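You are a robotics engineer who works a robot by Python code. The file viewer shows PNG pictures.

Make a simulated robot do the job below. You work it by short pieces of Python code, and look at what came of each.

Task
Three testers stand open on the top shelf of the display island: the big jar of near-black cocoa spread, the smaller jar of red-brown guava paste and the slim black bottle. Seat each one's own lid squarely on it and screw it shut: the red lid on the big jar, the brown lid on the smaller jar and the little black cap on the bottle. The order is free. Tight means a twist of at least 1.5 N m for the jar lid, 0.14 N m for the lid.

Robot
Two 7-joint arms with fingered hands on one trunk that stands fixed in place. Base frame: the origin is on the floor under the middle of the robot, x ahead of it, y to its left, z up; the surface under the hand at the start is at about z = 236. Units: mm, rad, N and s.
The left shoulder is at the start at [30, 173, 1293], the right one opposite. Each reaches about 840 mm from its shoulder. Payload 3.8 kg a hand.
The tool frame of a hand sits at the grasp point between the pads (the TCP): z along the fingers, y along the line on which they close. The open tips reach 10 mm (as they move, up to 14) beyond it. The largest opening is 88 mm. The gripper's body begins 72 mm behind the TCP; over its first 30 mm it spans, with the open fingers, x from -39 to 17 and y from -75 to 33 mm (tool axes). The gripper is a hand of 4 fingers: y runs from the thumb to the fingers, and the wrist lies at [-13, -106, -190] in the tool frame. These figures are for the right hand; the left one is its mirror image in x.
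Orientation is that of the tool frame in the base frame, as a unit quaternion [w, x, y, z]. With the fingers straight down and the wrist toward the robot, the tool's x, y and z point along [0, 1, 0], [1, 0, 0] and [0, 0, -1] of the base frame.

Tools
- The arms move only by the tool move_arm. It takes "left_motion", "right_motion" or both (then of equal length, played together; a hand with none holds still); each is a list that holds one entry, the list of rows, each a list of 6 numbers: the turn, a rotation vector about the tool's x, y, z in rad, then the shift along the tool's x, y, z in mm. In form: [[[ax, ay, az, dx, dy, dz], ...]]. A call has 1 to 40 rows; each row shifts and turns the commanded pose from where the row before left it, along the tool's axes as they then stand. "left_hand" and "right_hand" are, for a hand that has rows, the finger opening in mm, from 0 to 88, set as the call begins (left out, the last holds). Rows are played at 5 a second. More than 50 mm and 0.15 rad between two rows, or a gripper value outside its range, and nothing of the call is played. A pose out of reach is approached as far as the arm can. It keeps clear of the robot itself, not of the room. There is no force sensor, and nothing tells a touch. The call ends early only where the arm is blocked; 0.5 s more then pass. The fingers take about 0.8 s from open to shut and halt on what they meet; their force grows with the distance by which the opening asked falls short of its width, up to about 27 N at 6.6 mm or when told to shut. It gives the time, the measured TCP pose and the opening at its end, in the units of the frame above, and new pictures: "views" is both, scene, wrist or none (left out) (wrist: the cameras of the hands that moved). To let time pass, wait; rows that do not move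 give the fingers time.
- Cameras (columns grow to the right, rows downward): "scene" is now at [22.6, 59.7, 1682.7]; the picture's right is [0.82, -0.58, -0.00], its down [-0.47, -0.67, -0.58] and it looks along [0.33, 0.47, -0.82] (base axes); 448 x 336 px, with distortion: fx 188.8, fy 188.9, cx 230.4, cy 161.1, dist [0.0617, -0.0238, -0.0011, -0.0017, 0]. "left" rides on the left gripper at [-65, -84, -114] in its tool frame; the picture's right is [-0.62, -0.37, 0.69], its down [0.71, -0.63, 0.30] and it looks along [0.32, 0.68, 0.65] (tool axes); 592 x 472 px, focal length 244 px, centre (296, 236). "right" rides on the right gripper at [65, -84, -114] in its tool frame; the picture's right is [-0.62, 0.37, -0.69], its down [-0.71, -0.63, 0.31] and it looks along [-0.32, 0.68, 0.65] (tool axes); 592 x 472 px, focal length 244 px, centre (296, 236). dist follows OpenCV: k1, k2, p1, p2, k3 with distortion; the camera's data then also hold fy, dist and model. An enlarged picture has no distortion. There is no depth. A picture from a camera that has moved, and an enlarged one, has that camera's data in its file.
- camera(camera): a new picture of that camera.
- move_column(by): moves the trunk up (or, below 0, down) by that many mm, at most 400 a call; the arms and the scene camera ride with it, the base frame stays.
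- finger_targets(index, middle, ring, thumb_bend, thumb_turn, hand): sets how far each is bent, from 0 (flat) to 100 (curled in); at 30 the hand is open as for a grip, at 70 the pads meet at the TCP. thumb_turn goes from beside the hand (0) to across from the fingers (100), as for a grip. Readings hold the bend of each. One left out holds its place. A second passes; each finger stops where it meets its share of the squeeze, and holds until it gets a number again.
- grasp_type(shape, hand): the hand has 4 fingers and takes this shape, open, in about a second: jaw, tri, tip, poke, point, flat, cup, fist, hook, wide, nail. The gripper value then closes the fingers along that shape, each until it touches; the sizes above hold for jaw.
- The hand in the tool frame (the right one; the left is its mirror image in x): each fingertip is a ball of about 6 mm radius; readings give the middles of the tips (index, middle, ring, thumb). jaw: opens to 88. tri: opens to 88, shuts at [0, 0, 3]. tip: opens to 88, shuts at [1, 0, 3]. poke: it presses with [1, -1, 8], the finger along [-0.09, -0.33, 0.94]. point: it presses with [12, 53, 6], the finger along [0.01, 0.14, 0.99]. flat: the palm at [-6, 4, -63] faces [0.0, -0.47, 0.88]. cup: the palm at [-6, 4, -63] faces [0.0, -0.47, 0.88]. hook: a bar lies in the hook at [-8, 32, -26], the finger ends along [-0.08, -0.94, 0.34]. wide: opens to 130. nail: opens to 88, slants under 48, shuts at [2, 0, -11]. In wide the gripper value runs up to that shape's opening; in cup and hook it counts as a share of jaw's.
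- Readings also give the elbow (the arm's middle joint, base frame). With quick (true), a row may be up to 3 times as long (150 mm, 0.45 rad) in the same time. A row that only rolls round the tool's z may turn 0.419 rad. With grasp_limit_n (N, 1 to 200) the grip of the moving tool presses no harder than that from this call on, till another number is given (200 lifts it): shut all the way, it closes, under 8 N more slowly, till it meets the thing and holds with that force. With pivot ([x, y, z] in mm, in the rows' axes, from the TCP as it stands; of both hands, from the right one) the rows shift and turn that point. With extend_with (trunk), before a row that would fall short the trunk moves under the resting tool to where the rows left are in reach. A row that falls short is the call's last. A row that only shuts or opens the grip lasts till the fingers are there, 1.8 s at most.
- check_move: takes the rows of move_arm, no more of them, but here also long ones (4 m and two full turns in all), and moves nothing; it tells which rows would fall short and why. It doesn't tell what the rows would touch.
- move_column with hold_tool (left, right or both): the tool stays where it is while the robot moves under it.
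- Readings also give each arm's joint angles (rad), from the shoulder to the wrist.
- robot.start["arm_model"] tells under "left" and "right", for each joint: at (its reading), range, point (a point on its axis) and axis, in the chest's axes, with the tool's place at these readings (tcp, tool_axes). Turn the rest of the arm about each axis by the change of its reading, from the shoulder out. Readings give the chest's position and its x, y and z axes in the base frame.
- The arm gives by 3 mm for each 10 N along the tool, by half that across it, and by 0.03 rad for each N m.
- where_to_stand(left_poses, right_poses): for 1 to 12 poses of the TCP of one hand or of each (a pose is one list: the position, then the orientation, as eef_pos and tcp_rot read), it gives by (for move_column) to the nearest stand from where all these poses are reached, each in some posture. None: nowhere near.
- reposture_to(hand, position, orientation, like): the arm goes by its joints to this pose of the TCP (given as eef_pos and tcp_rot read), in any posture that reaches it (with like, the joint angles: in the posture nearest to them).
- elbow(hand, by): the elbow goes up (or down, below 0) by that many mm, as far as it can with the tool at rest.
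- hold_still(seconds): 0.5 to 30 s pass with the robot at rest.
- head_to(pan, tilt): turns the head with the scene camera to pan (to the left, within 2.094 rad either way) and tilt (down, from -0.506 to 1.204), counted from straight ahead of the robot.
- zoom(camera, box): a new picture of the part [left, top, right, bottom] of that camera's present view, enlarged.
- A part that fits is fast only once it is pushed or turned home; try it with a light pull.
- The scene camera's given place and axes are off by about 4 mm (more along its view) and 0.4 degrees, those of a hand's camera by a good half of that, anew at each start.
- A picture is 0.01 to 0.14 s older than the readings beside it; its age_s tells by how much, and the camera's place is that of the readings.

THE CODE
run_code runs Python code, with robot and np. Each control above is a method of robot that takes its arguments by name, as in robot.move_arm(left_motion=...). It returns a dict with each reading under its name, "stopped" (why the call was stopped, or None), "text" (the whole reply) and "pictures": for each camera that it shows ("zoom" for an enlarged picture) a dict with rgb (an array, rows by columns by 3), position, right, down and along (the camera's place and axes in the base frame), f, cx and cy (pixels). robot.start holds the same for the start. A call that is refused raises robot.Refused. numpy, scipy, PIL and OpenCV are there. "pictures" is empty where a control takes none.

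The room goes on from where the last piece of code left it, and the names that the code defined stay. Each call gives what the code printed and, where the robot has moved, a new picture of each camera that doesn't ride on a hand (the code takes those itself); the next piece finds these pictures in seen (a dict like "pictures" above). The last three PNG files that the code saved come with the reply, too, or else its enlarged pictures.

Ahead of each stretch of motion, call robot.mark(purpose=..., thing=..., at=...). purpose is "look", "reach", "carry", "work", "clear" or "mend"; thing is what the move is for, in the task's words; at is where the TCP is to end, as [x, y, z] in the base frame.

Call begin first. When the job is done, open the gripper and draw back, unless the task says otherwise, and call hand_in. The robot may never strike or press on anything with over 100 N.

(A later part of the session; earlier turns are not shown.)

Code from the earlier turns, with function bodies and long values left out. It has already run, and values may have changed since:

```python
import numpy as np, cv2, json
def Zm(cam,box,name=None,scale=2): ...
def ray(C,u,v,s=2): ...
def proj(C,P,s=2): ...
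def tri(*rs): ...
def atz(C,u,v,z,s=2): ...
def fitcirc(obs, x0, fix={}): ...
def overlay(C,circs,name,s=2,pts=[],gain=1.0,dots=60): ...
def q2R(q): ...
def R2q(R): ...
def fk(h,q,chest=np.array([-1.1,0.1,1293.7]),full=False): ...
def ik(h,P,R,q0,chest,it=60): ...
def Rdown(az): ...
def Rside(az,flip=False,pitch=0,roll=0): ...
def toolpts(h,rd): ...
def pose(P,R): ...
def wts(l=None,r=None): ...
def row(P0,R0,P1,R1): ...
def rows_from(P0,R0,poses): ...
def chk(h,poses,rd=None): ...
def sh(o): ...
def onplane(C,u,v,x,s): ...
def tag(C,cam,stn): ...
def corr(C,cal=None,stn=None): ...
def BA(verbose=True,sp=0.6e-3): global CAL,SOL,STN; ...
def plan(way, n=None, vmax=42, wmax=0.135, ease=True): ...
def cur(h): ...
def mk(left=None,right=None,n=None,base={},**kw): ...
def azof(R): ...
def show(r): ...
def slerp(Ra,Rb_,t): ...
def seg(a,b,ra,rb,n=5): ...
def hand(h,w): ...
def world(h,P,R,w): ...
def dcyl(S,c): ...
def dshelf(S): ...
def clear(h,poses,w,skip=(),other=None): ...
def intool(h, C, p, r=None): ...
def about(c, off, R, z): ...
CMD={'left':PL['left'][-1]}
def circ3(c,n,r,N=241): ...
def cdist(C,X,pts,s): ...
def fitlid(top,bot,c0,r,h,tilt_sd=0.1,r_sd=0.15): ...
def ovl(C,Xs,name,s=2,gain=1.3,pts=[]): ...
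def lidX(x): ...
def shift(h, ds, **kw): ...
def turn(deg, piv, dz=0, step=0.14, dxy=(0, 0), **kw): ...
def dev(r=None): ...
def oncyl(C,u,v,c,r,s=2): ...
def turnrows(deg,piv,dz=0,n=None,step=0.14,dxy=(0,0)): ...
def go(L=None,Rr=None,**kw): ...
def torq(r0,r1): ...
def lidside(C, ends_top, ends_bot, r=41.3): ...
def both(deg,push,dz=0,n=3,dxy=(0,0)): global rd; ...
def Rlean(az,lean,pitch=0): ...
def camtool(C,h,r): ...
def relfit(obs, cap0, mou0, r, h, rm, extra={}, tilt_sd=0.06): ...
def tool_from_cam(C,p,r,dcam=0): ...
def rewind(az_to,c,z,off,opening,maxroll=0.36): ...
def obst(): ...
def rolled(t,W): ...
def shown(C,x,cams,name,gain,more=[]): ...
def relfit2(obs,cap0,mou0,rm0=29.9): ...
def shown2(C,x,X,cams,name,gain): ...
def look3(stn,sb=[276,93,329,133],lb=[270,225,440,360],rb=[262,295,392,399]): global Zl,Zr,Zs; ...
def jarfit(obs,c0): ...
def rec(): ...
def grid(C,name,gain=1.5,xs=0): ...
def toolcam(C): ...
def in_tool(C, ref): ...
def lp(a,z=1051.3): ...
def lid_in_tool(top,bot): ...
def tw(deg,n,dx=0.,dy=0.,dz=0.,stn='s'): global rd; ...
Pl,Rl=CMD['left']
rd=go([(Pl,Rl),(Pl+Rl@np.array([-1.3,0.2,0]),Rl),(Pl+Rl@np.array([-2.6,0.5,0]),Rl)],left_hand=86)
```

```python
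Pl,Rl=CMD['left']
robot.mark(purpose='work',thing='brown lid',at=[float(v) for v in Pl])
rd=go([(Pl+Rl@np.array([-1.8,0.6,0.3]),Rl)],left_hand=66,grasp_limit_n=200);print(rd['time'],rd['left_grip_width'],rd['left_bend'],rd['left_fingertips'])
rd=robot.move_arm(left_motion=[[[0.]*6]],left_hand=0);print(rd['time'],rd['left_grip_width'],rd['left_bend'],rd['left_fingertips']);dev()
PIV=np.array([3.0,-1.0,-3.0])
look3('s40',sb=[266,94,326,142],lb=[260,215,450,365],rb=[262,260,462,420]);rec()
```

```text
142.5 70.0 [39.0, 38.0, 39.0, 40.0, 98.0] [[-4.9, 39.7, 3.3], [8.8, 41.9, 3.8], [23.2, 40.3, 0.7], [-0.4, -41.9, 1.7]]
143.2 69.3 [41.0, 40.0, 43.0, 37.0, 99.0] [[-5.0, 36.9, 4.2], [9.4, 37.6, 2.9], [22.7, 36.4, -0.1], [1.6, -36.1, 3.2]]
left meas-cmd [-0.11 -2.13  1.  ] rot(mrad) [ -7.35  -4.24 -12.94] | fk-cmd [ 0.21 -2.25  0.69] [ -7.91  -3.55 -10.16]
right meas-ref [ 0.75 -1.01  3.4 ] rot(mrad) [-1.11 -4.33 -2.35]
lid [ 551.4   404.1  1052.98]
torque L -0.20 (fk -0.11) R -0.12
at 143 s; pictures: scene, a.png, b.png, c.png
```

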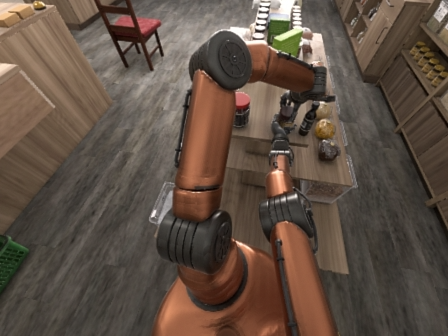

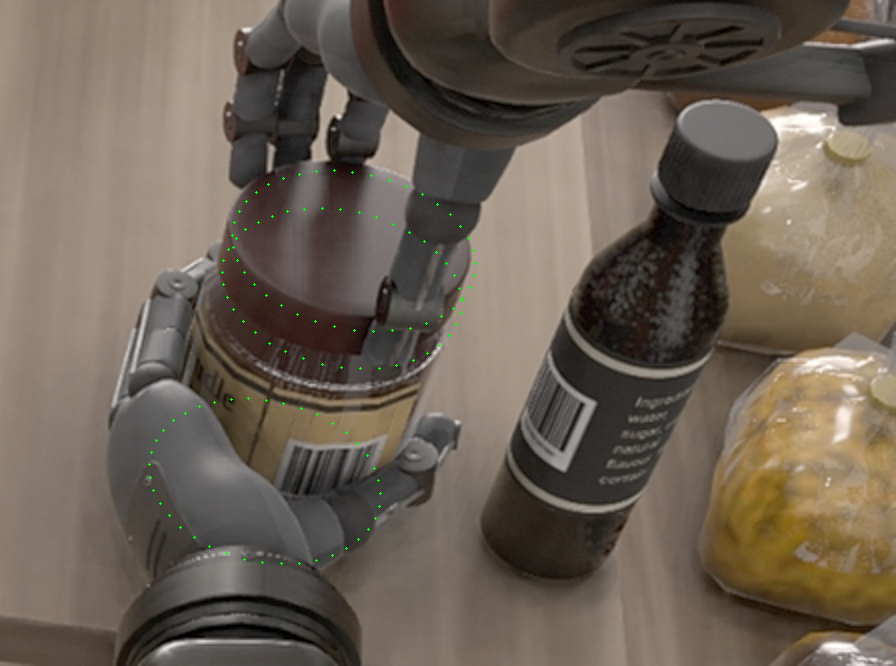

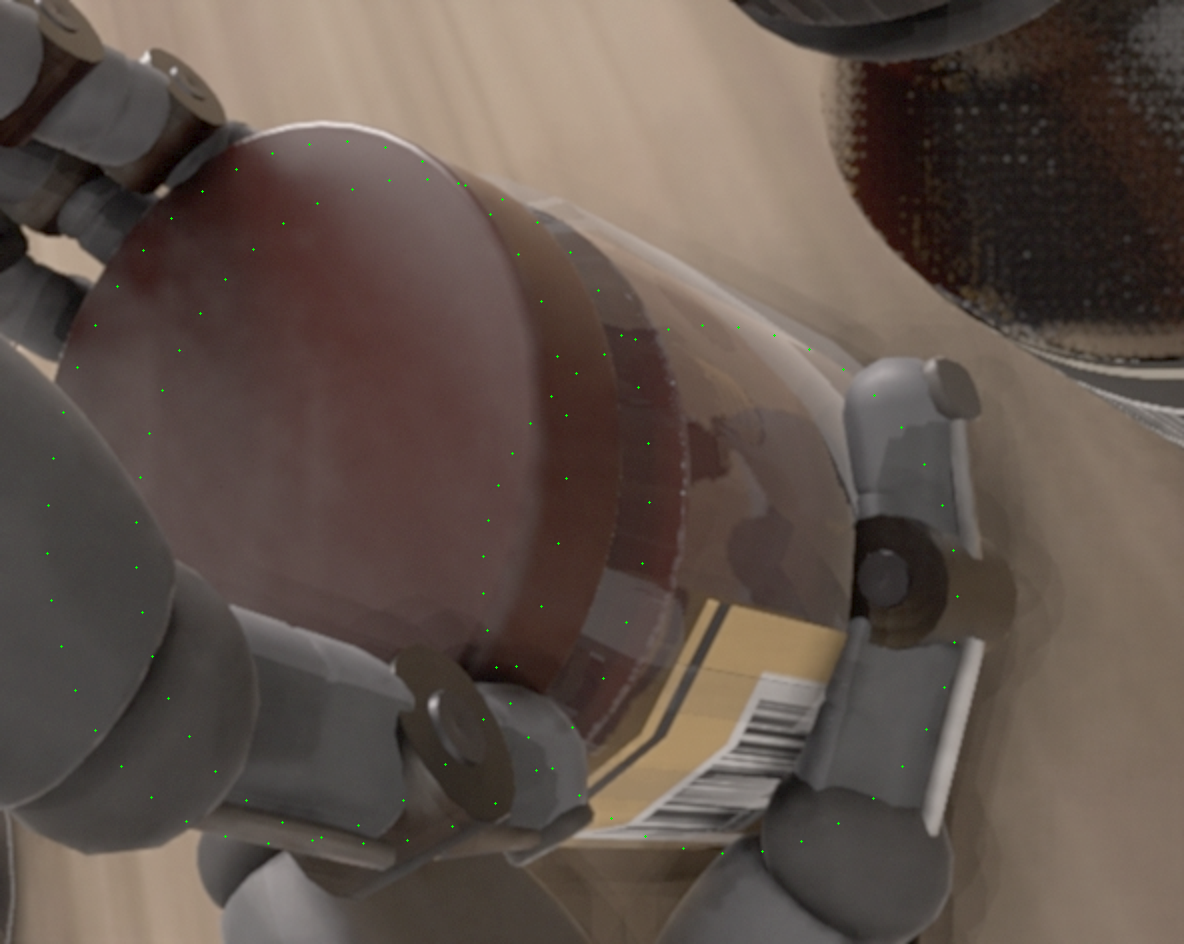

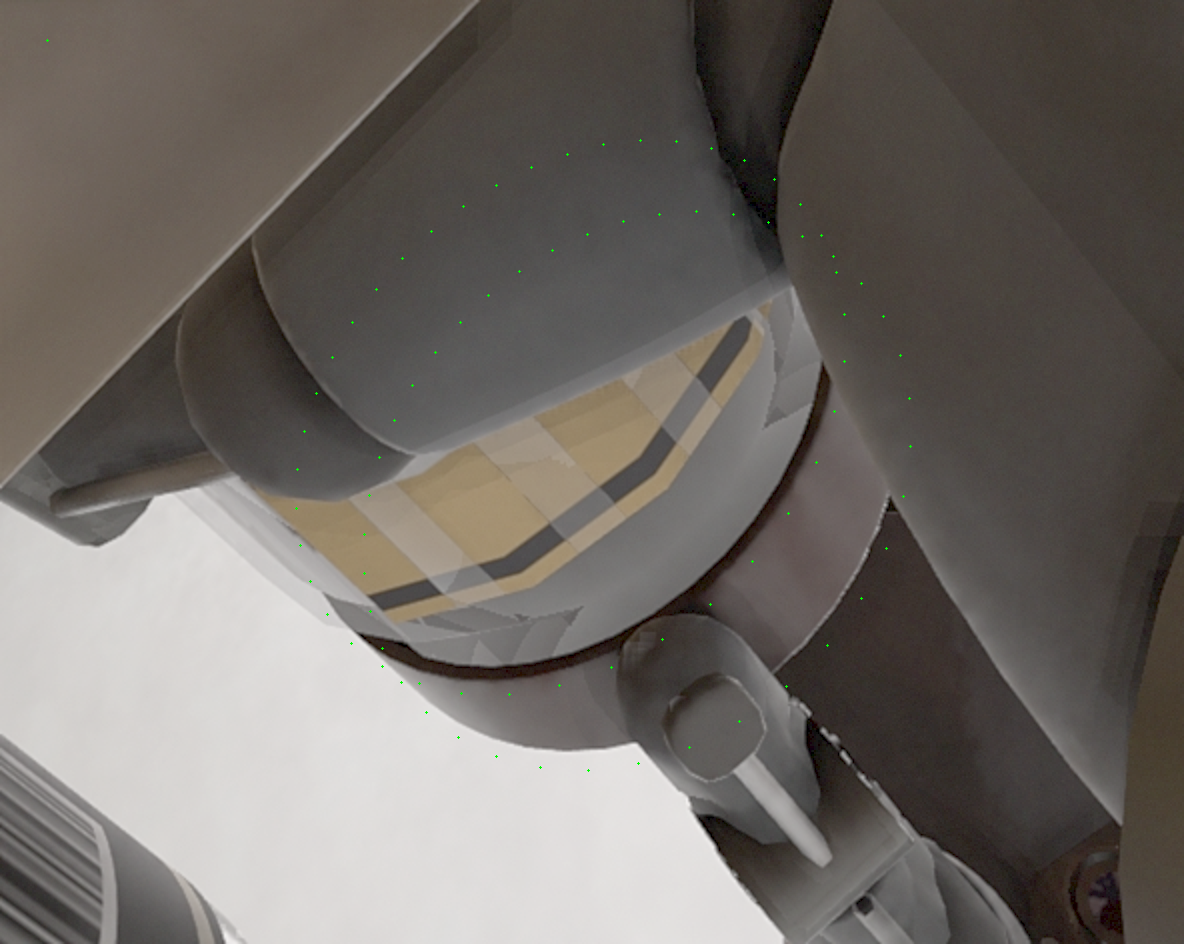

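```python
PIV=np.array([4.0,2.0,-3.0])
tw(18,8,dx=1.5,dy=-6.0,stn='s41')
```

```text
t 145.3 stopped None chest [0.6, -0.2, 1163.3]
left [ 551.4  401.2 1049.5] yaz 42.9 z [0.005, -0.002, -1.0] w 64.4 bend [41.0, 40.0, 44.0, 45.0, 97.0] q [0.726, 0.576, 0.611, 1.662, -1.529, 0.801, 1.424] elb [197.2, 367.7, 1362.0]
right [570.1 406.5 989. ] yaz 96.8 z [0.993, 0.119, 0.0] w 60.7 bend [38.0, 45.0, 43.0, 41.0, 100.0] q [-1.056, 1.831, -0.674, 0.763, 0.44, -0.616, -1.415] elb [198.1, 104.0, 1148.8]
["left joints allow a turn about the tool's z of: [2.094, -1.745]"]
left meas-cmd [2.36 0.7  0.5 ] rot(mrad) [-2.44 -5.48 15.11] | fk-cmd [ 3.27 -0.98  1.11] [-3.38 -6.   10.8 ]
right meas-ref [ 0.55 -1.11  2.6 ] rot(mrad) [  2.82   0.2  -20.79]
[[-5.0, 36.9, 4.2], [9.9, 39.8, 3.0], [24.2, 34.9, 0.2], [-5.1, -33.8, 2.9]] [[5.1, 40.9, 3.0], [-9.3, 33.5, 3.9], [-23.6, 35.3, 1.2], [-1.4, -34.2, 2.9]]
lid [ 550.13  405.5  1052.48]
torque L 0.74 (fk 0.59) R 0.49
left offset in tool [-0.57  1.05 -0.29] [-2.39  1.44 -1.09]
at 145 s; pictures: scene, a.png, b.png, c.png
```

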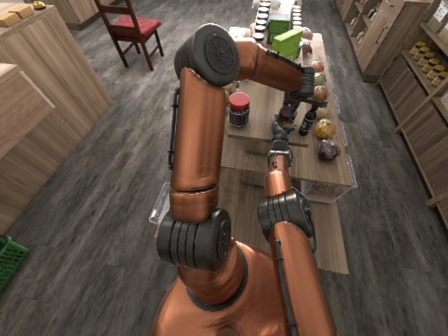

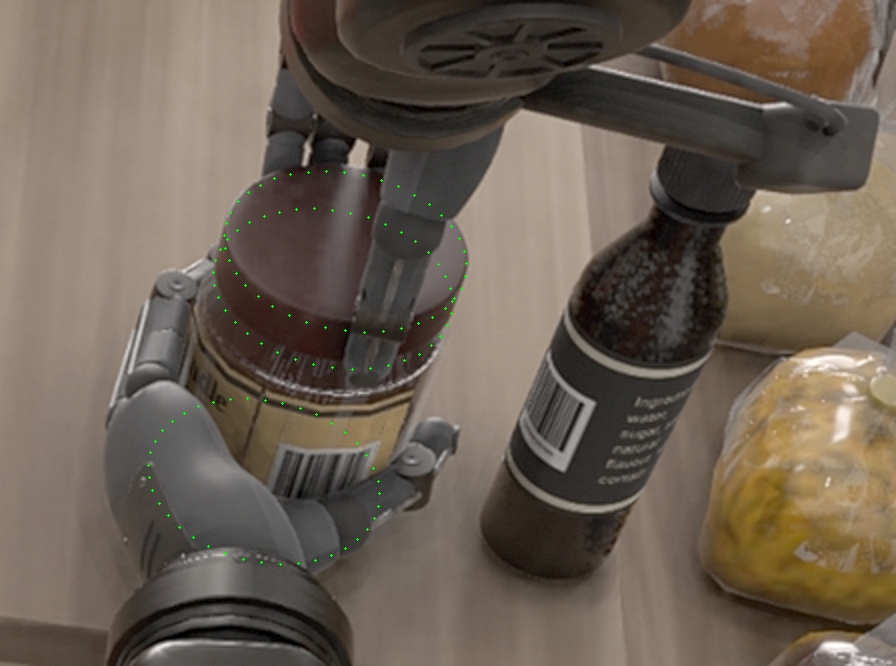

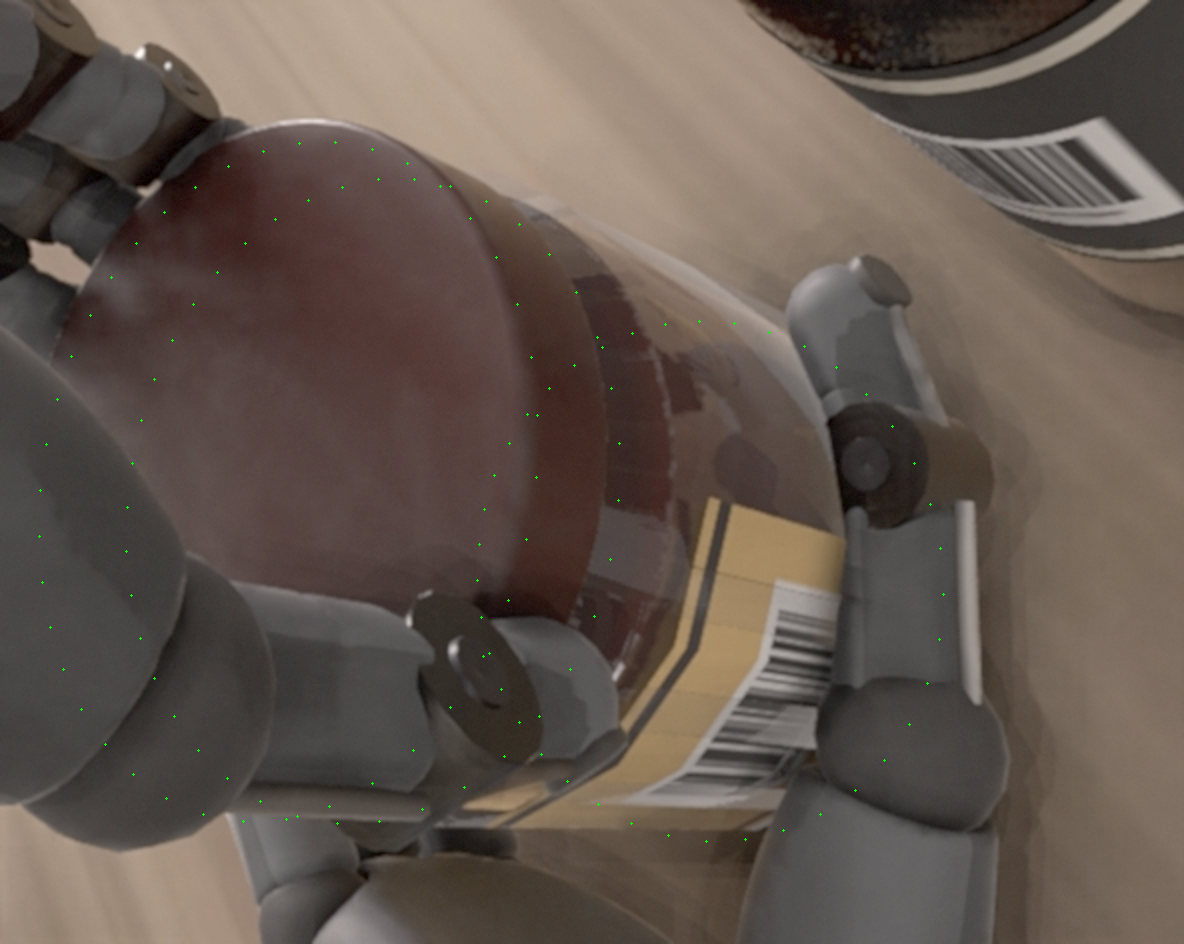

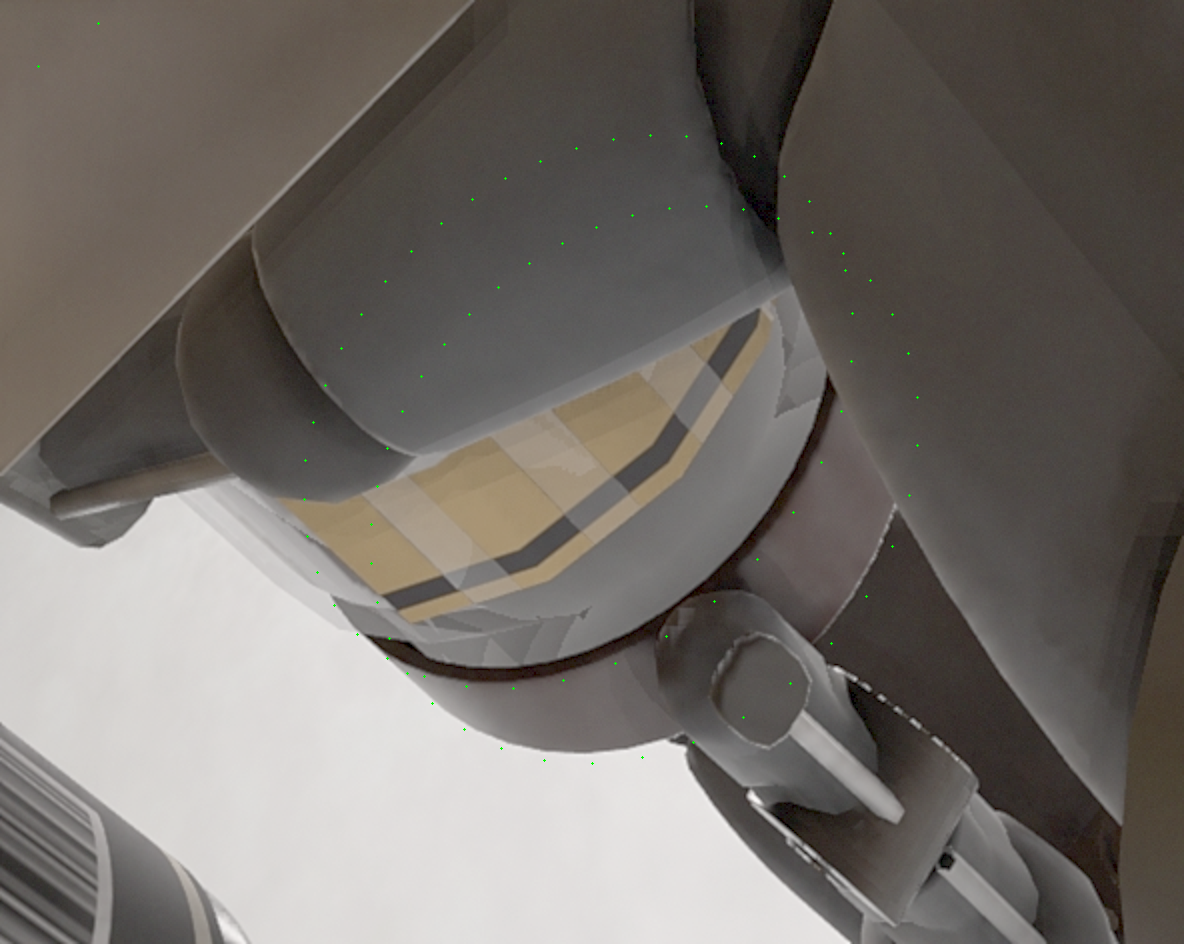

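```python
PIV=np.array([5.3,4.5,-3.0])
Pl,Rl=CMD['left']
d=Rl@np.array([0.3,-5.0,0.])
lr=turnrows(2,PIV,n=2,dxy=(d[0]*.7,d[1]*.7))+turnrows(7,PIV,n=4,dxy=(d[0]*.3,d[1]*.3))
def after(stn):
    show(rd);dev();print(rd['left_fingertips'],rd['right_fingertips'])
    look3(stn,sb=[266,94,326,142],lb=[260,215,450,365],rb=[262,260,462,420]);rec()
    P,R=toolpts('left',rd);Pf,Rf_=fk('left',rd['left_joint angles'],np.array(rd['chest position']))
    print('left offset in tool',R.T@(P-CMD['left'][0]-[1.5,1.0,0.6]),R.T@(Pf-CMD['left'][0]-[0.5,-0.1,0.1]))
rd=robot.move_arm(left_motion=[lr]);after('s42')
```

```text
t 146.9 stopped None chest [0.0, 0.5, 1162.2]
left [ 546.8  399.1 1050. ] yaz 34.5 z [0.007, -0.004, -1.0] w 65.0 bend [39.0, 39.0, 44.0, 44.0, 100.0] q [0.799, 0.552, 0.656, 1.698, -1.513, 0.703, 1.281] elb [179.9, 377.2, 1363.7]
right [568.6 404.3 988.4] yaz 96.1 z [0.994, 0.106, 0.0] w 60.5 bend [37.0, 45.0, 44.0, 41.0, 100.0] q [-1.063, 1.824, -0.674, 0.777, 0.459, -0.618, -1.429] elb [199.5, 107.3, 1149.9]
["left joints allow a turn about the tool's z of: [2.094, -1.92]"]
left meas-cmd [2.77 1.66 1.  ] rot(mrad) [-3.82 -7.03 25.51] | fk-cmd [2.48 2.07 1.24] [-4.11 -6.35 26.47]
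right meas-ref [-0.95 -3.31  2.  ] rot(mrad) [  1.41   0.1  -33.49]
[[-4.4, 39.3, 4.0], [11.1, 39.6, 2.8], [22.8, 36.0, -0.4], [-2.3, -33.9, 3.5]] [[4.3, 42.3, 3.4], [-10.1, 31.5, 4.6], [-23.6, 35.3, 1.2], [-1.4, -34.2, 2.9]]
lid [ 547.49  406.03 1052.98]
torque L 1.08 (fk 1.12) R 0.92
left offset in tool [-0.17  1.42 -0.39] [ 0.66  2.87 -1.13]
at 147 s; pictures: scene, a.png, b.png, c.png
```

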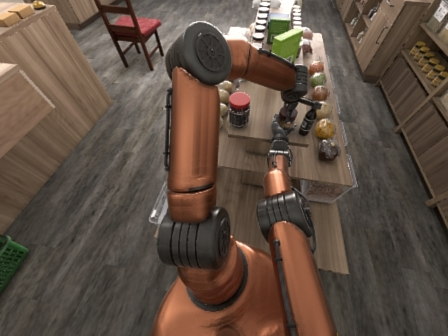

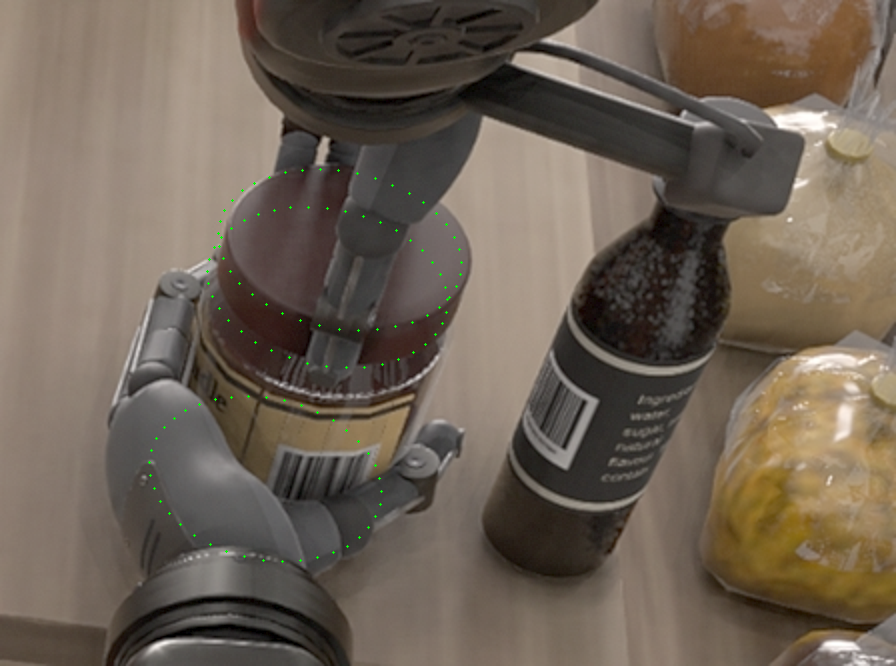

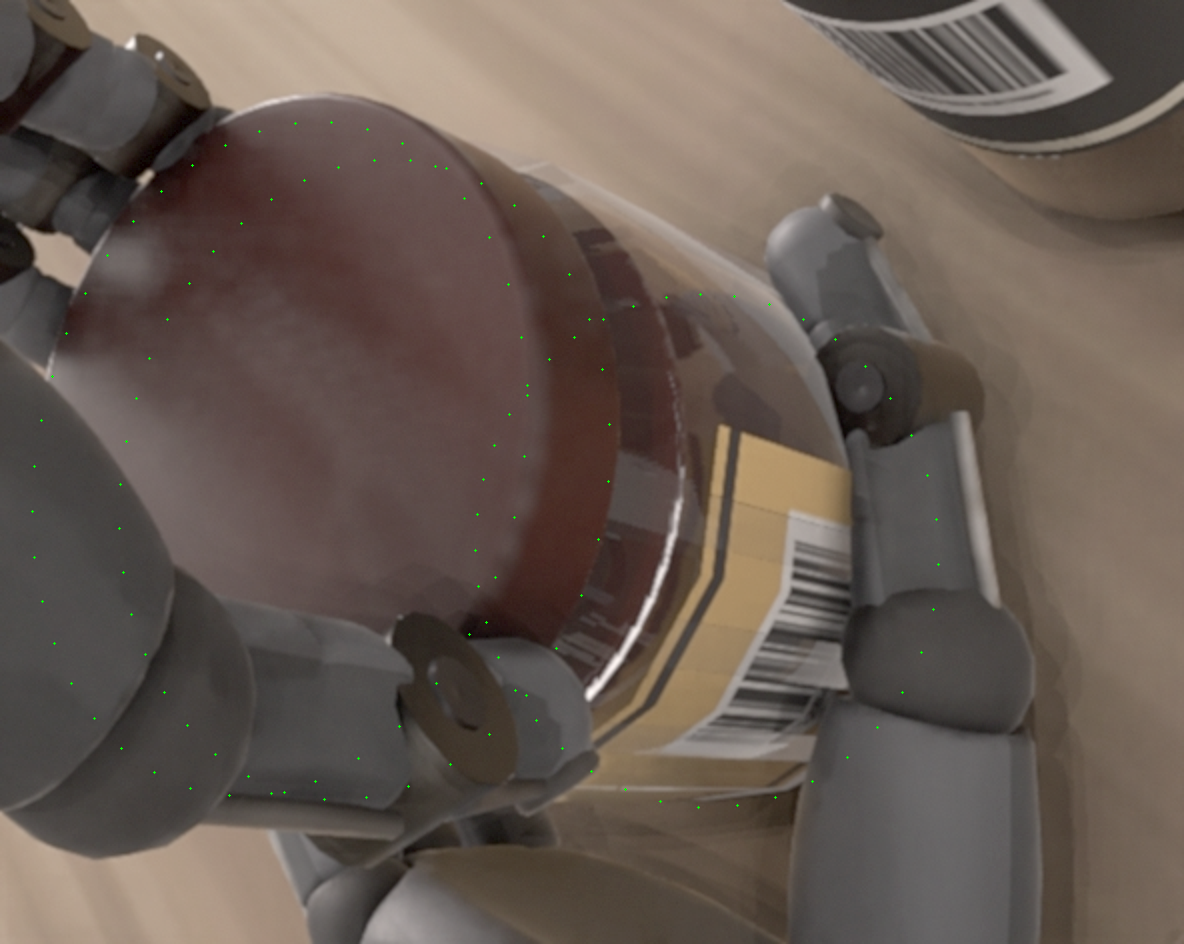

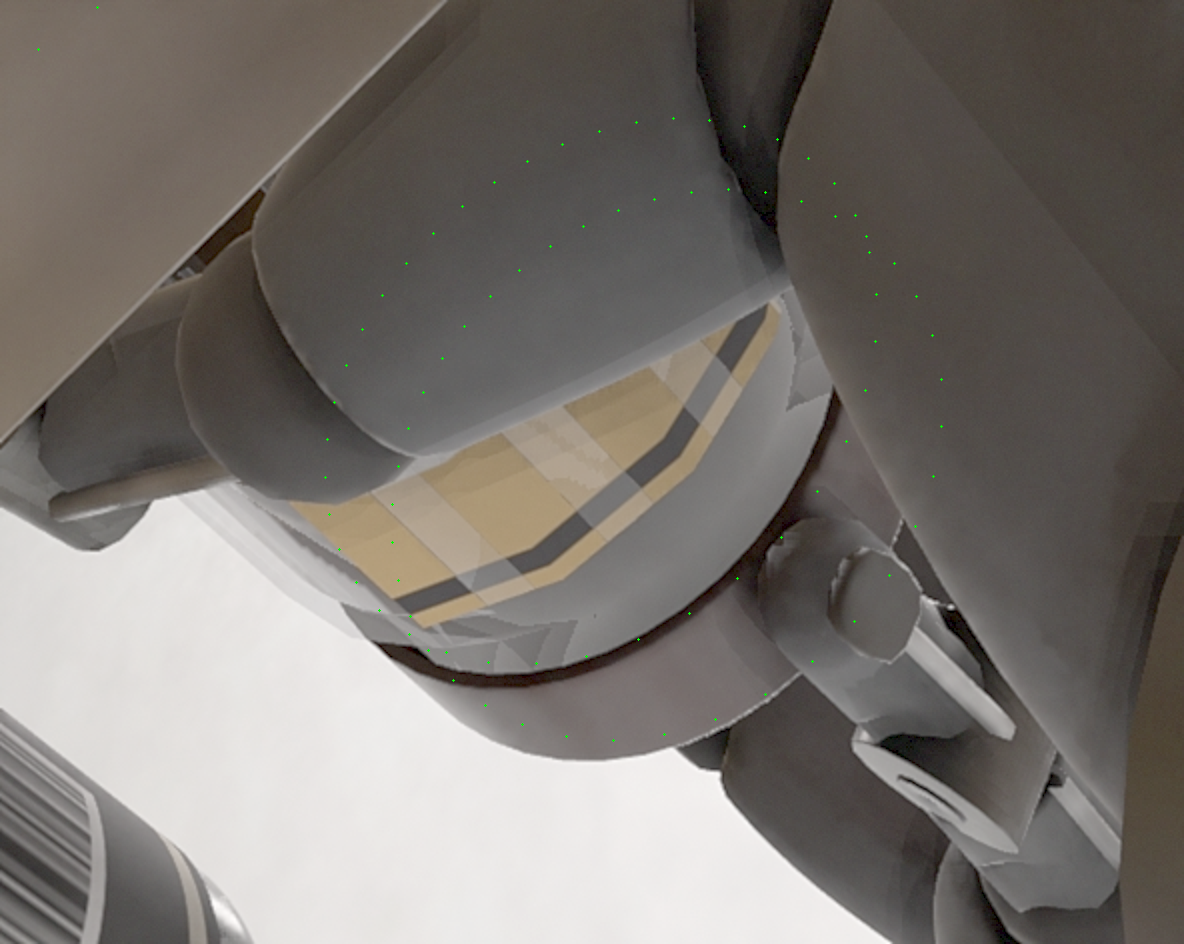

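```python
P,R=toolpts('left',rd)
refC=tag(Zm('left',[260,215,450,365]),'left','x');refD=tag(Zm('left',[270,215,460,365]),'left','x')
# rigid mount: nominal place in the tool frame
def in_tool2(C,ref):
    D=corr(ref,stn={});E=dict(C);F=np.diag([1,-1,-1.])@R.T
    raw=R.T@(np.array(ref['position'])-P)
    E['position']=F@(D['position']-P)+np.diag([1,-1,-1.])@(np.array([-65,-84,-114.])-raw)
    for k in('right','down','along'):E[k]=F@D[k]
    return E
print(R.T@(np.array(refC['position'])-P))
pk={'s26':(refD,[(185,150),(240,126),(305,117),(380,135),(450,182),(505,265),(535,380),(538,470),(120,215),(65,295),(22,390)],[(520,210),(570,280),(603,370),(611,470),(598,570),(555,675)],[[-4.0, 33.4], [9.0, 32.8], [23.3, 27.6], [-5.0, -39.8]]),
's40':(refC,[(215,155),(265,131),(325,122),(390,136),(460,185),(510,265),(538,370),(542,480),(145,210),(95,285),(58,375)],[(530,205),(580,275),(612,370),(621,470),(605,580),(560,680)],[[-5.0, 36.9], [9.4, 37.6], [22.7, 36.4], [1.6, -36.1]]),
's41':(refC,[(205,152),(255,128),(315,119),(380,133),(450,182),(498,262),(526,370),(530,470),(135,208),(85,283),(52,365)],[(520,202),(570,272),(600,365),(608,465),(595,560),(572,615)],[[-5.0, 36.9], [9.9, 39.8], [24.2, 34.9], [-5.1, -33.8]]),
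's42':(refC,[(212,130),(262,104),(328,94),(395,110),(465,160),(515,245),(543,350),(546,440),(135,195),(85,270),(48,370)],[(530,178),(582,250),(612,340),(620,440),(603,545),(555,642)],[[-4.4, 39.3], [11.1, 39.6], [22.8, 36.0], [-2.3, -33.9]])}
def lidtool(ref,top,bot,tips):
    E=in_tool2(ref,ref)
    xx,res=fitlid([(E,top,2)],[(E,bot,2)],[5,1,1],33.65,13.4,tilt_sd=0.01,r_sd=0.03)
    c=np.array([xx[0],-xx[1]]);t=np.array(tips)[:,:2]-c
    print('c',np.round(c,1),'z %.1f'%-xx[2],'tilt',np.round(np.degrees(xx[3:5]),1),'dist',np.round(np.linalg.norm(t,axis=1),1),'skew',np.round(np.degrees(np.arctan(t[:,0]/t[:,1])),1),np.abs(res).max())
for k,v in pk.items(): print(k,end=' ');lidtool(*v)
```

```text
[ -64.55  -82.01 -113.85]
s26 c [-0.7 -3.7] z -4.3 tilt [0.1 0.2] dist [37.2 37.7 39.4 36.4] skew [-5.1 14.8 37.5  6.8] 2.7
s40 c [ 3.2 -0.6] z -5.2 tilt [0.5 0.3] dist [38.4 38.7 41.8 35.6] skew [-12.3   9.2  27.8   2.6] 2.1
s41 c [4.2 1.7] z -4.3 tilt [0.1 0.8] dist [36.4 38.5 38.7 36.7] skew [-14.7   8.5  31.   14.7] 2.8
s42 c [1.6 2.4] z -4.9 tilt [-0.3  1.4] dist [37.4 38.4 39.7 36.5] skew [-9.3 14.3 32.3  6.1] 2.8
at 147 s; pictures: 450_zoom.png, 451_zoom.png
```

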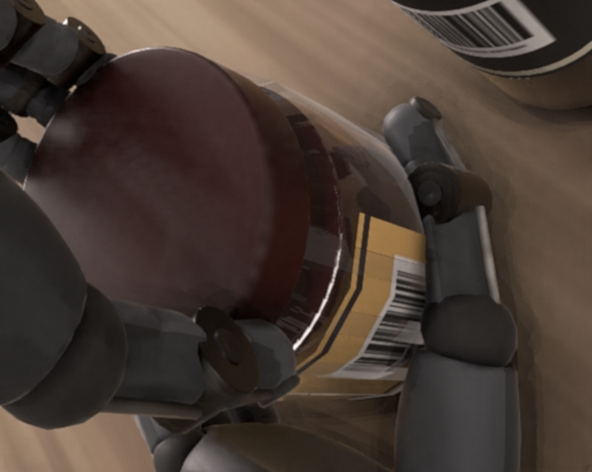

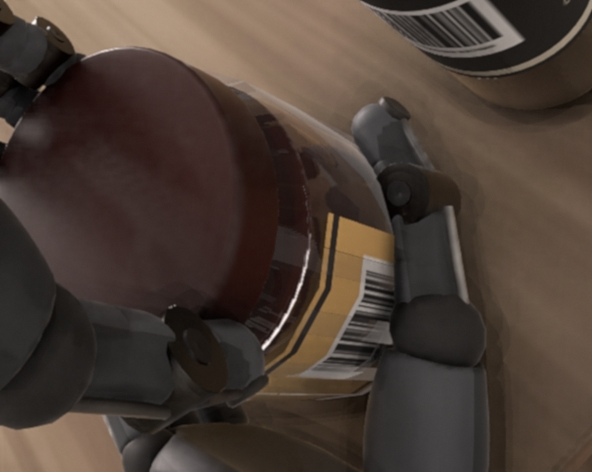

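```python
PIV=np.array([3.0,6.5,-3.0])
Pl,Rl=CMD['left']
d1=Rl@np.array([-1.8,-2.0,0.]);d2=Rl@np.array([-1.7,-4.0,0.])
lr=turnrows(0.5,PIV,n=2,dxy=d1[:2])+turnrows(2.5,PIV,n=4,dxy=d2[:2])
rd=robot.move_arm(left_motion=[lr]);after('s43')
```

```text
t 148.4 stopped None chest [0.0, 0.6, 1162.3]
left [ 544.9  396.9 1050.6] yaz 31.8 z [0.008, 0.007, -1.0] w 66.2 bend [38.0, 38.0, 43.0, 44.0, 100.0] q [0.81, 0.538, 0.66, 1.721, -1.52, 0.674, 1.251] elb [177.7, 376.8, 1365.2]
right [569.6 403.5 988.6] yaz 96.1 z [0.994, 0.106, 0.0] w 56.6 bend [40.0, 46.0, 45.0, 43.0, 100.0] q [-1.065, 1.822, -0.672, 0.785, 0.459, -0.627, -1.424] elb [197.9, 104.7, 1151.5]
["left joints allow a turn about the tool's z of: [2.094, -2.094]"]
left meas-cmd [4.31 5.46 1.6 ] rot(mrad) [ 6.66 -8.46 32.22] | fk-cmd [3.22 5.26 2.23] [ 7.02 -7.63 31.52]
right meas-ref [ 0.05 -4.11  2.2 ] rot(mrad) [  4.23   0.3  -33.49]
[[-5.3, 40.4, 3.3], [9.1, 41.4, 3.4], [23.2, 35.8, 0.1], [-1.3, -32.8, 2.9]] [[3.6, 39.3, 2.7], [-10.1, 30.7, 4.0], [-23.9, 34.2, 1.7], [-0.9, -35.2, 1.6]]
lid [ 548.81  402.86 1053.67]
torque L 1.31 (fk 1.28) R 0.92
left offset in tool [ 2.31  4.75 -0.95] [ 3.12  5.16 -2.07]
at 148 s; pictures: scene, a.png, b.png, c.png
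```

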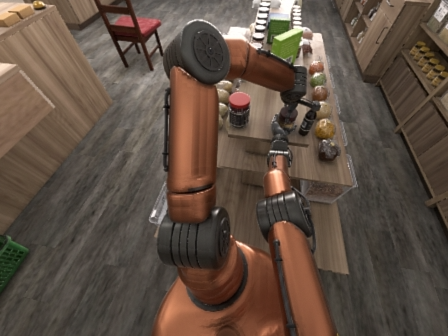

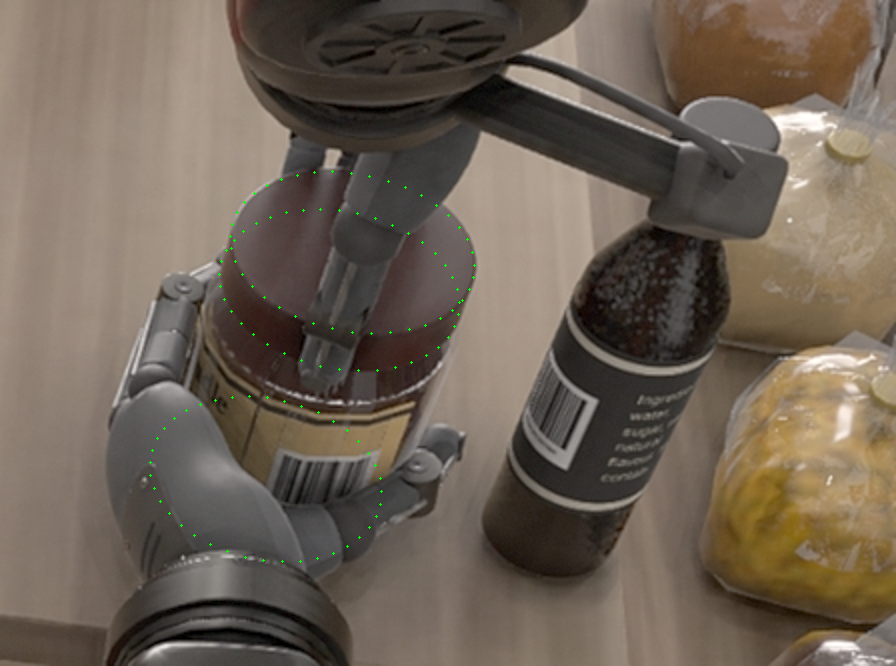

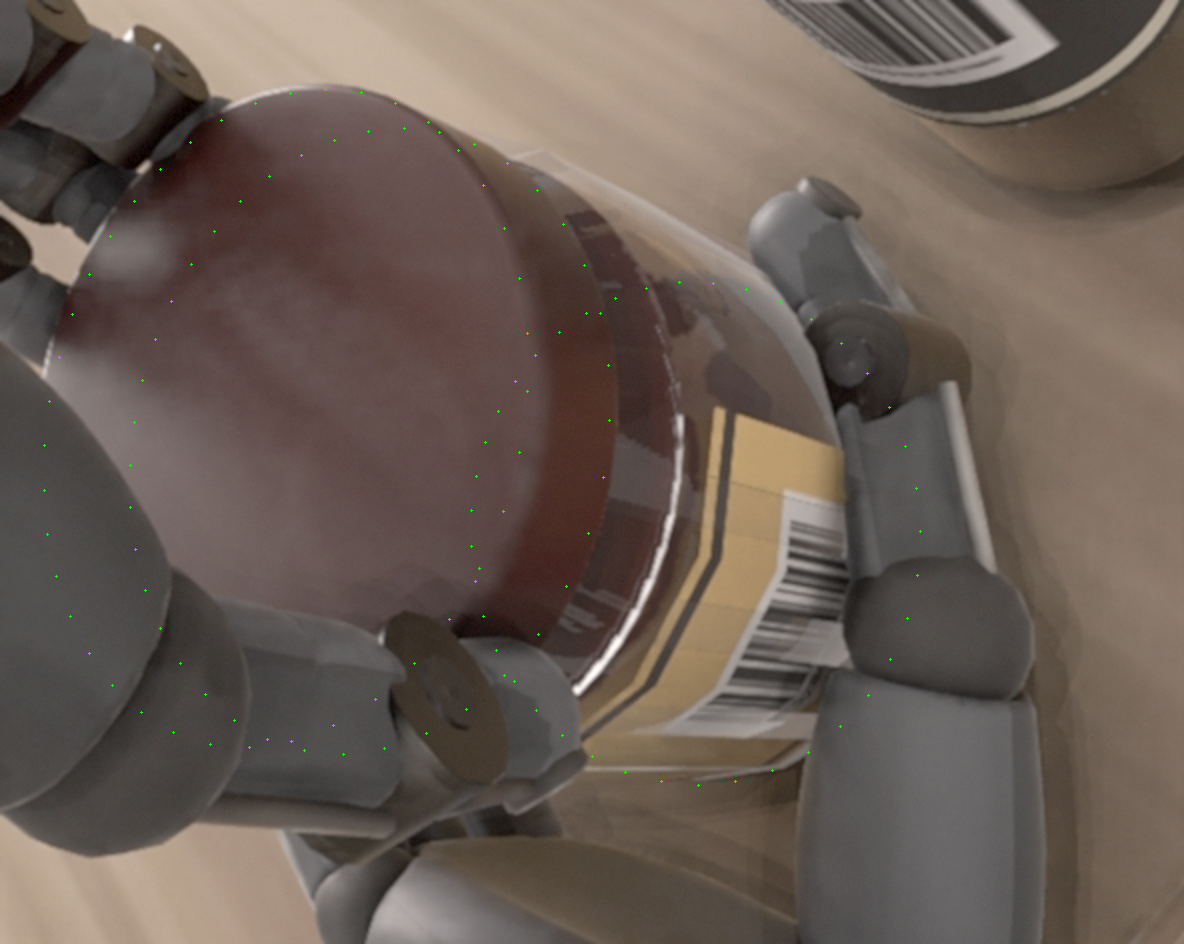

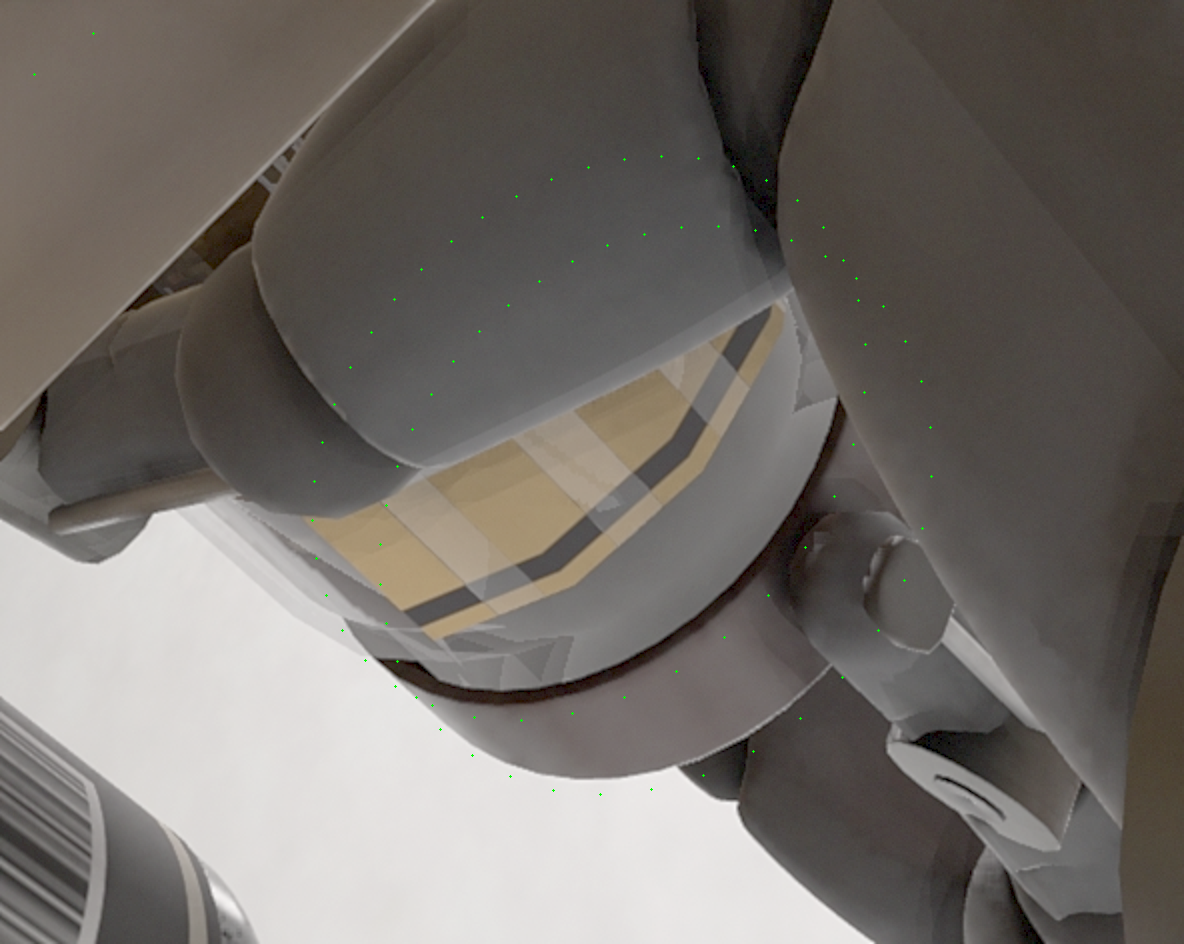

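```python
PIV=np.array([5.0,10.0,-3.0])
Pl,Rl=CMD['left']
d1=Rl@np.array([-1.2,1.5,0.])
lr=turnrows(6,PIV,n=5,dxy=d1[:2])
PIV=np.array([3.0,6.5,-3.0])
rd=robot.move_arm(left_motion=[lr]);after('s44')
```

```text
t 149.8 stopped None chest [-0.5, 0.3, 1162.3]
left [ 543.7  397.6 1052.1] yaz 25.3 z [0.005, 0.008, -1.0] w 65.0 bend [37.0, 38.0, 44.0, 44.0, 100.0] q [0.86, 0.536, 0.688, 1.716, -1.463, 0.6, 1.082] elb [172.3, 383.9, 1368.2]
right [569.  402.5 990.3] yaz 96.4 z [0.994, 0.112, 0.001] w 56.7 bend [40.0, 47.0, 45.0, 44.0, 100.0] q [-1.061, 1.822, -0.672, 0.787, 0.44, -0.632, -1.407] elb [198.6, 100.4, 1151.3]
["left joints allow a turn about the tool's z of: [1.92, -2.094]"]
left meas-cmd [2.15 5.75 3.1 ] rot(mrad) [ 8.39 -5.45 23.06] | fk-cmd [1.43 6.51 2.64] [ 7.21 -7.35 20.6 ]
right meas-ref [-0.55 -5.11  3.9 ] rot(mrad) [  9.88   0.69 -27.84]
[[-5.5, 42.2, 4.4], [9.1, 41.4, 3.4], [23.5, 35.1, 0.7], [6.1, -32.4, 2.6]] [[3.1, 39.3, 3.3], [-10.1, 30.7, 4.0], [-23.6, 33.5, 1.2], [-0.9, -35.2, 1.6]]
lid [ 548.28  403.07 1055.17]
torque L 1.00 (fk 0.92) R 0.73
left offset in tool [ 4.03  2.64 -2.46] [ 5.59  3.69 -2.48]
at 150 s; pictures: scene, a.png, b.png, c.png
```

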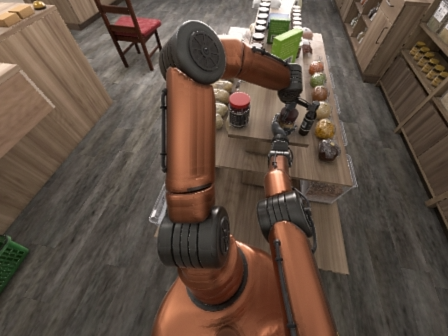

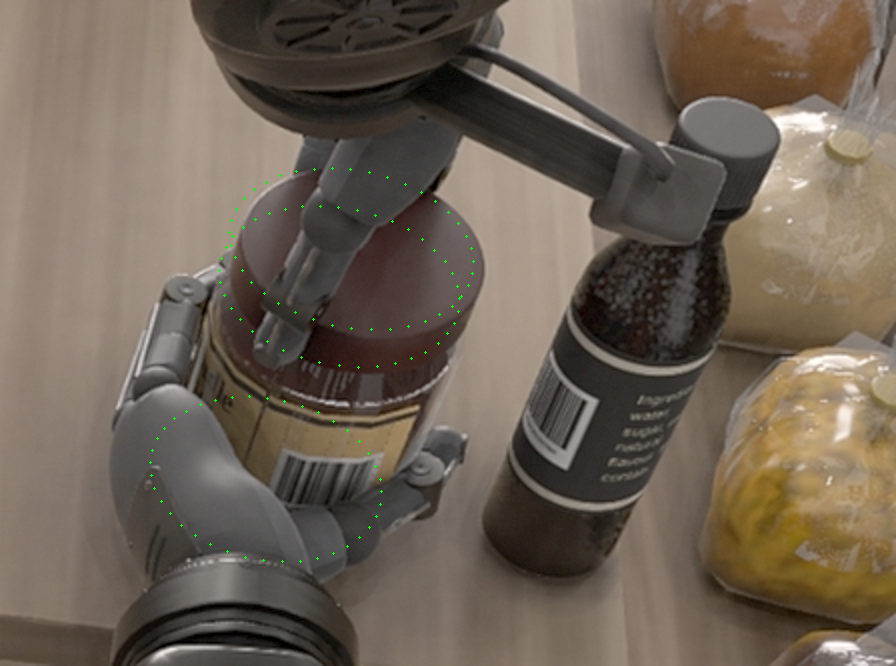

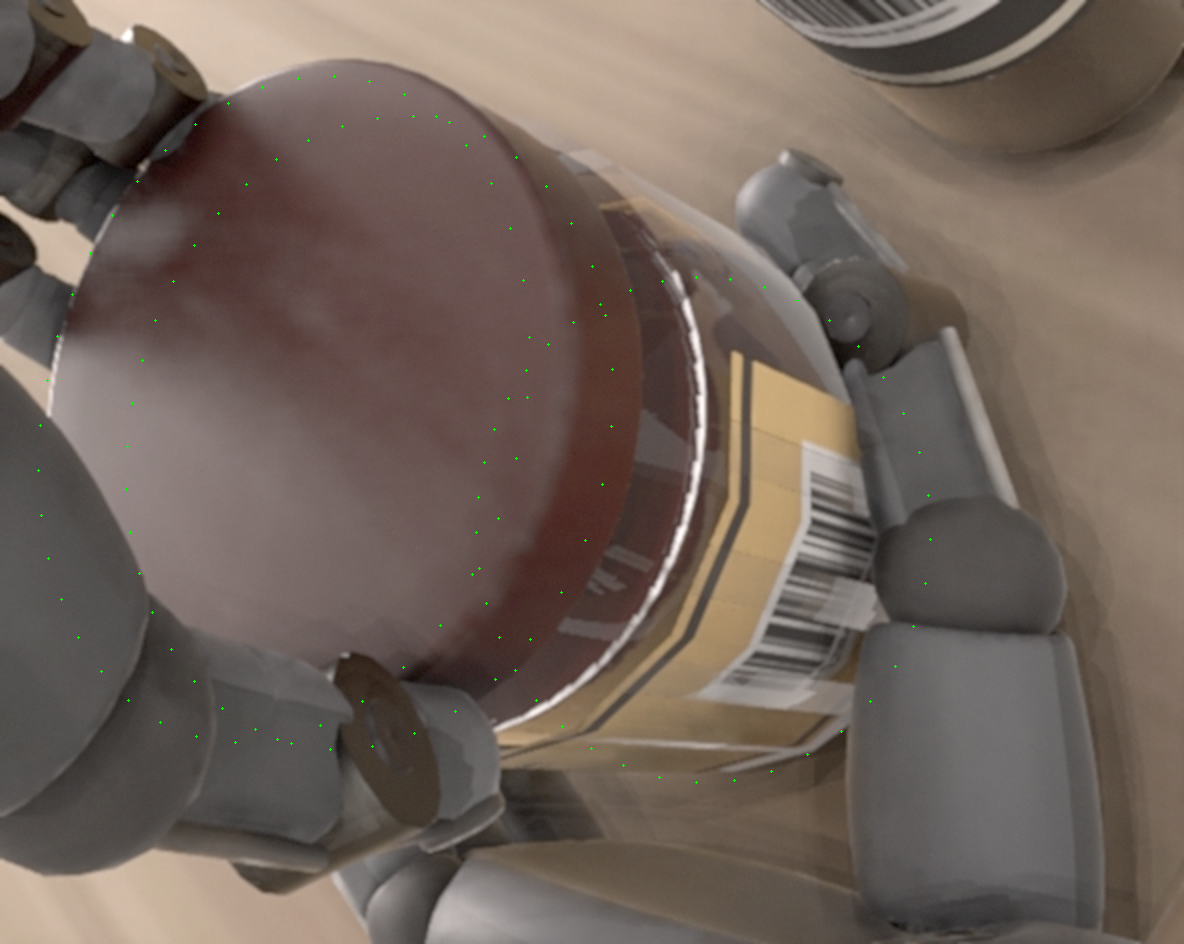

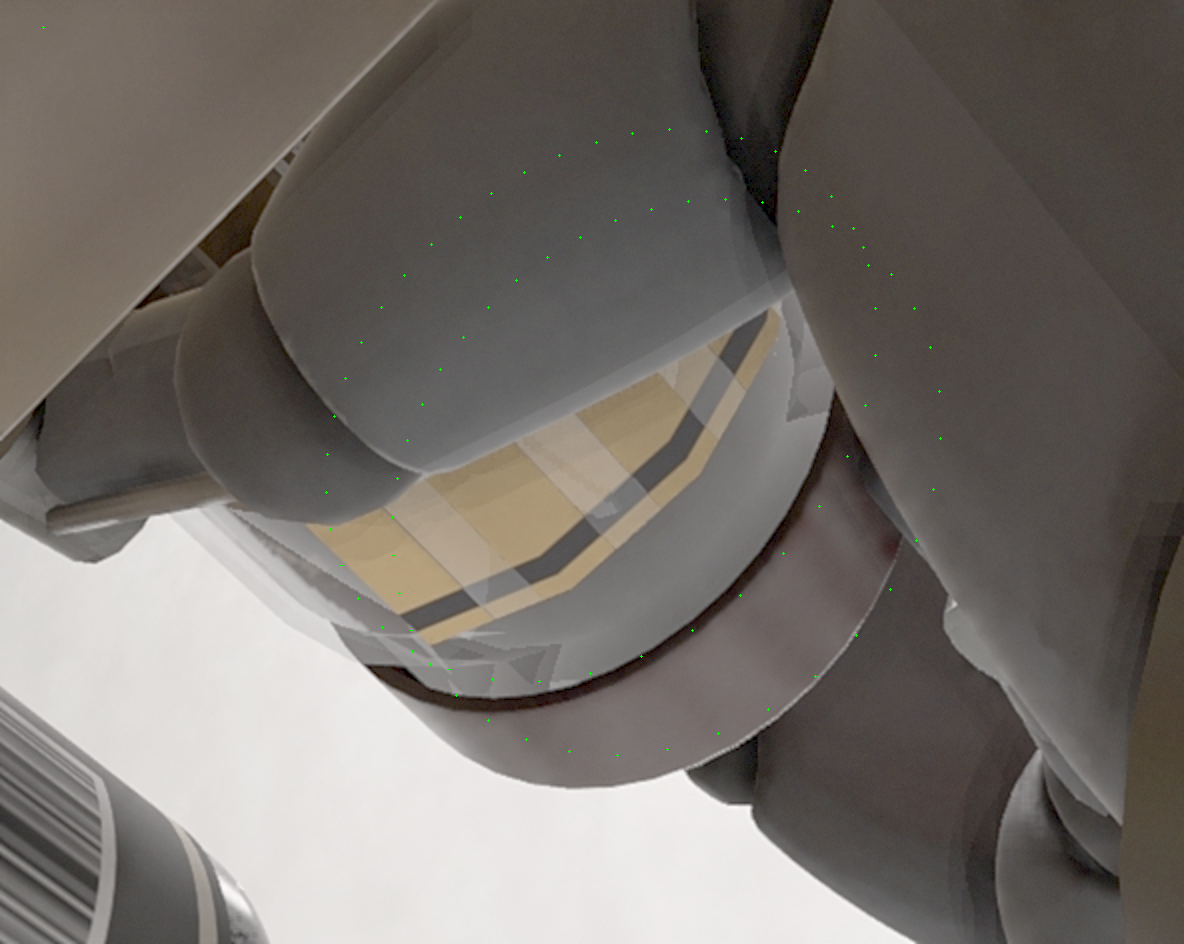

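```python
PIV=np.array([6.0,10.0,-3.0])
Pl,Rl=CMD['left']
d1=Rl@np.array([0.0,-3.0,0.])
lr=turnrows(8,PIV,n=5,dxy=d1[:2])
PIV=np.array([1.0,7.0,-3.0])
rd=robot.move_arm(left_motion=[lr]);after('s45')
```

```text
t 151.2 stopped None chest [-0.0, 0.0, 1162.7]
left [ 539.1  400.2 1052.2] yaz 17.6 z [0.009, 0.006, -1.0] w 64.3 bend [37.0, 39.0, 44.0, 45.0, 99.0] q [0.932, 0.536, 0.737, 1.716, -1.368, 0.529, 0.86] elb [159.6, 392.5, 1367.6]
right [568.5 402.6 990.7] yaz 96.6 z [0.993, 0.116, 0.001] w 57.9 bend [40.0, 48.0, 45.0, 43.0, 99.0] q [-1.063, 1.82, -0.67, 0.792, 0.435, -0.637, -1.4] elb [197.8, 103.9, 1151.0]
["left joints allow a turn about the tool's z of: [1.92, -2.269]"]
left meas-cmd [1.55 8.55 3.2 ] rot(mrad) [ 5.58 -9.21 27.34] | fk-cmd [2.05 7.98 3.19] [ 5.47 -7.81 29.52]
right meas-ref [-1.05 -5.01  4.3 ] rot(mrad) [ 11.28   0.79 -23.61]
[[-3.6, 42.6, 3.4], [10.2, 40.9, 3.7], [23.5, 35.1, 0.7], [-0.8, -30.8, 3.9]] [[2.8, 37.8, 2.7], [-9.6, 30.1, 3.4], [-22.6, 33.8, -0.4], [-0.4, -36.0, 1.5]]
lid [ 545.44  403.25 1055.28]
torque L 1.14 (fk 1.22) R 0.59
left offset in tool [ 7.19  2.36 -2.56] [ 7.25  3.95 -3.03]
at 151 s; pictures: scene, a.png, b.png, c.png
```

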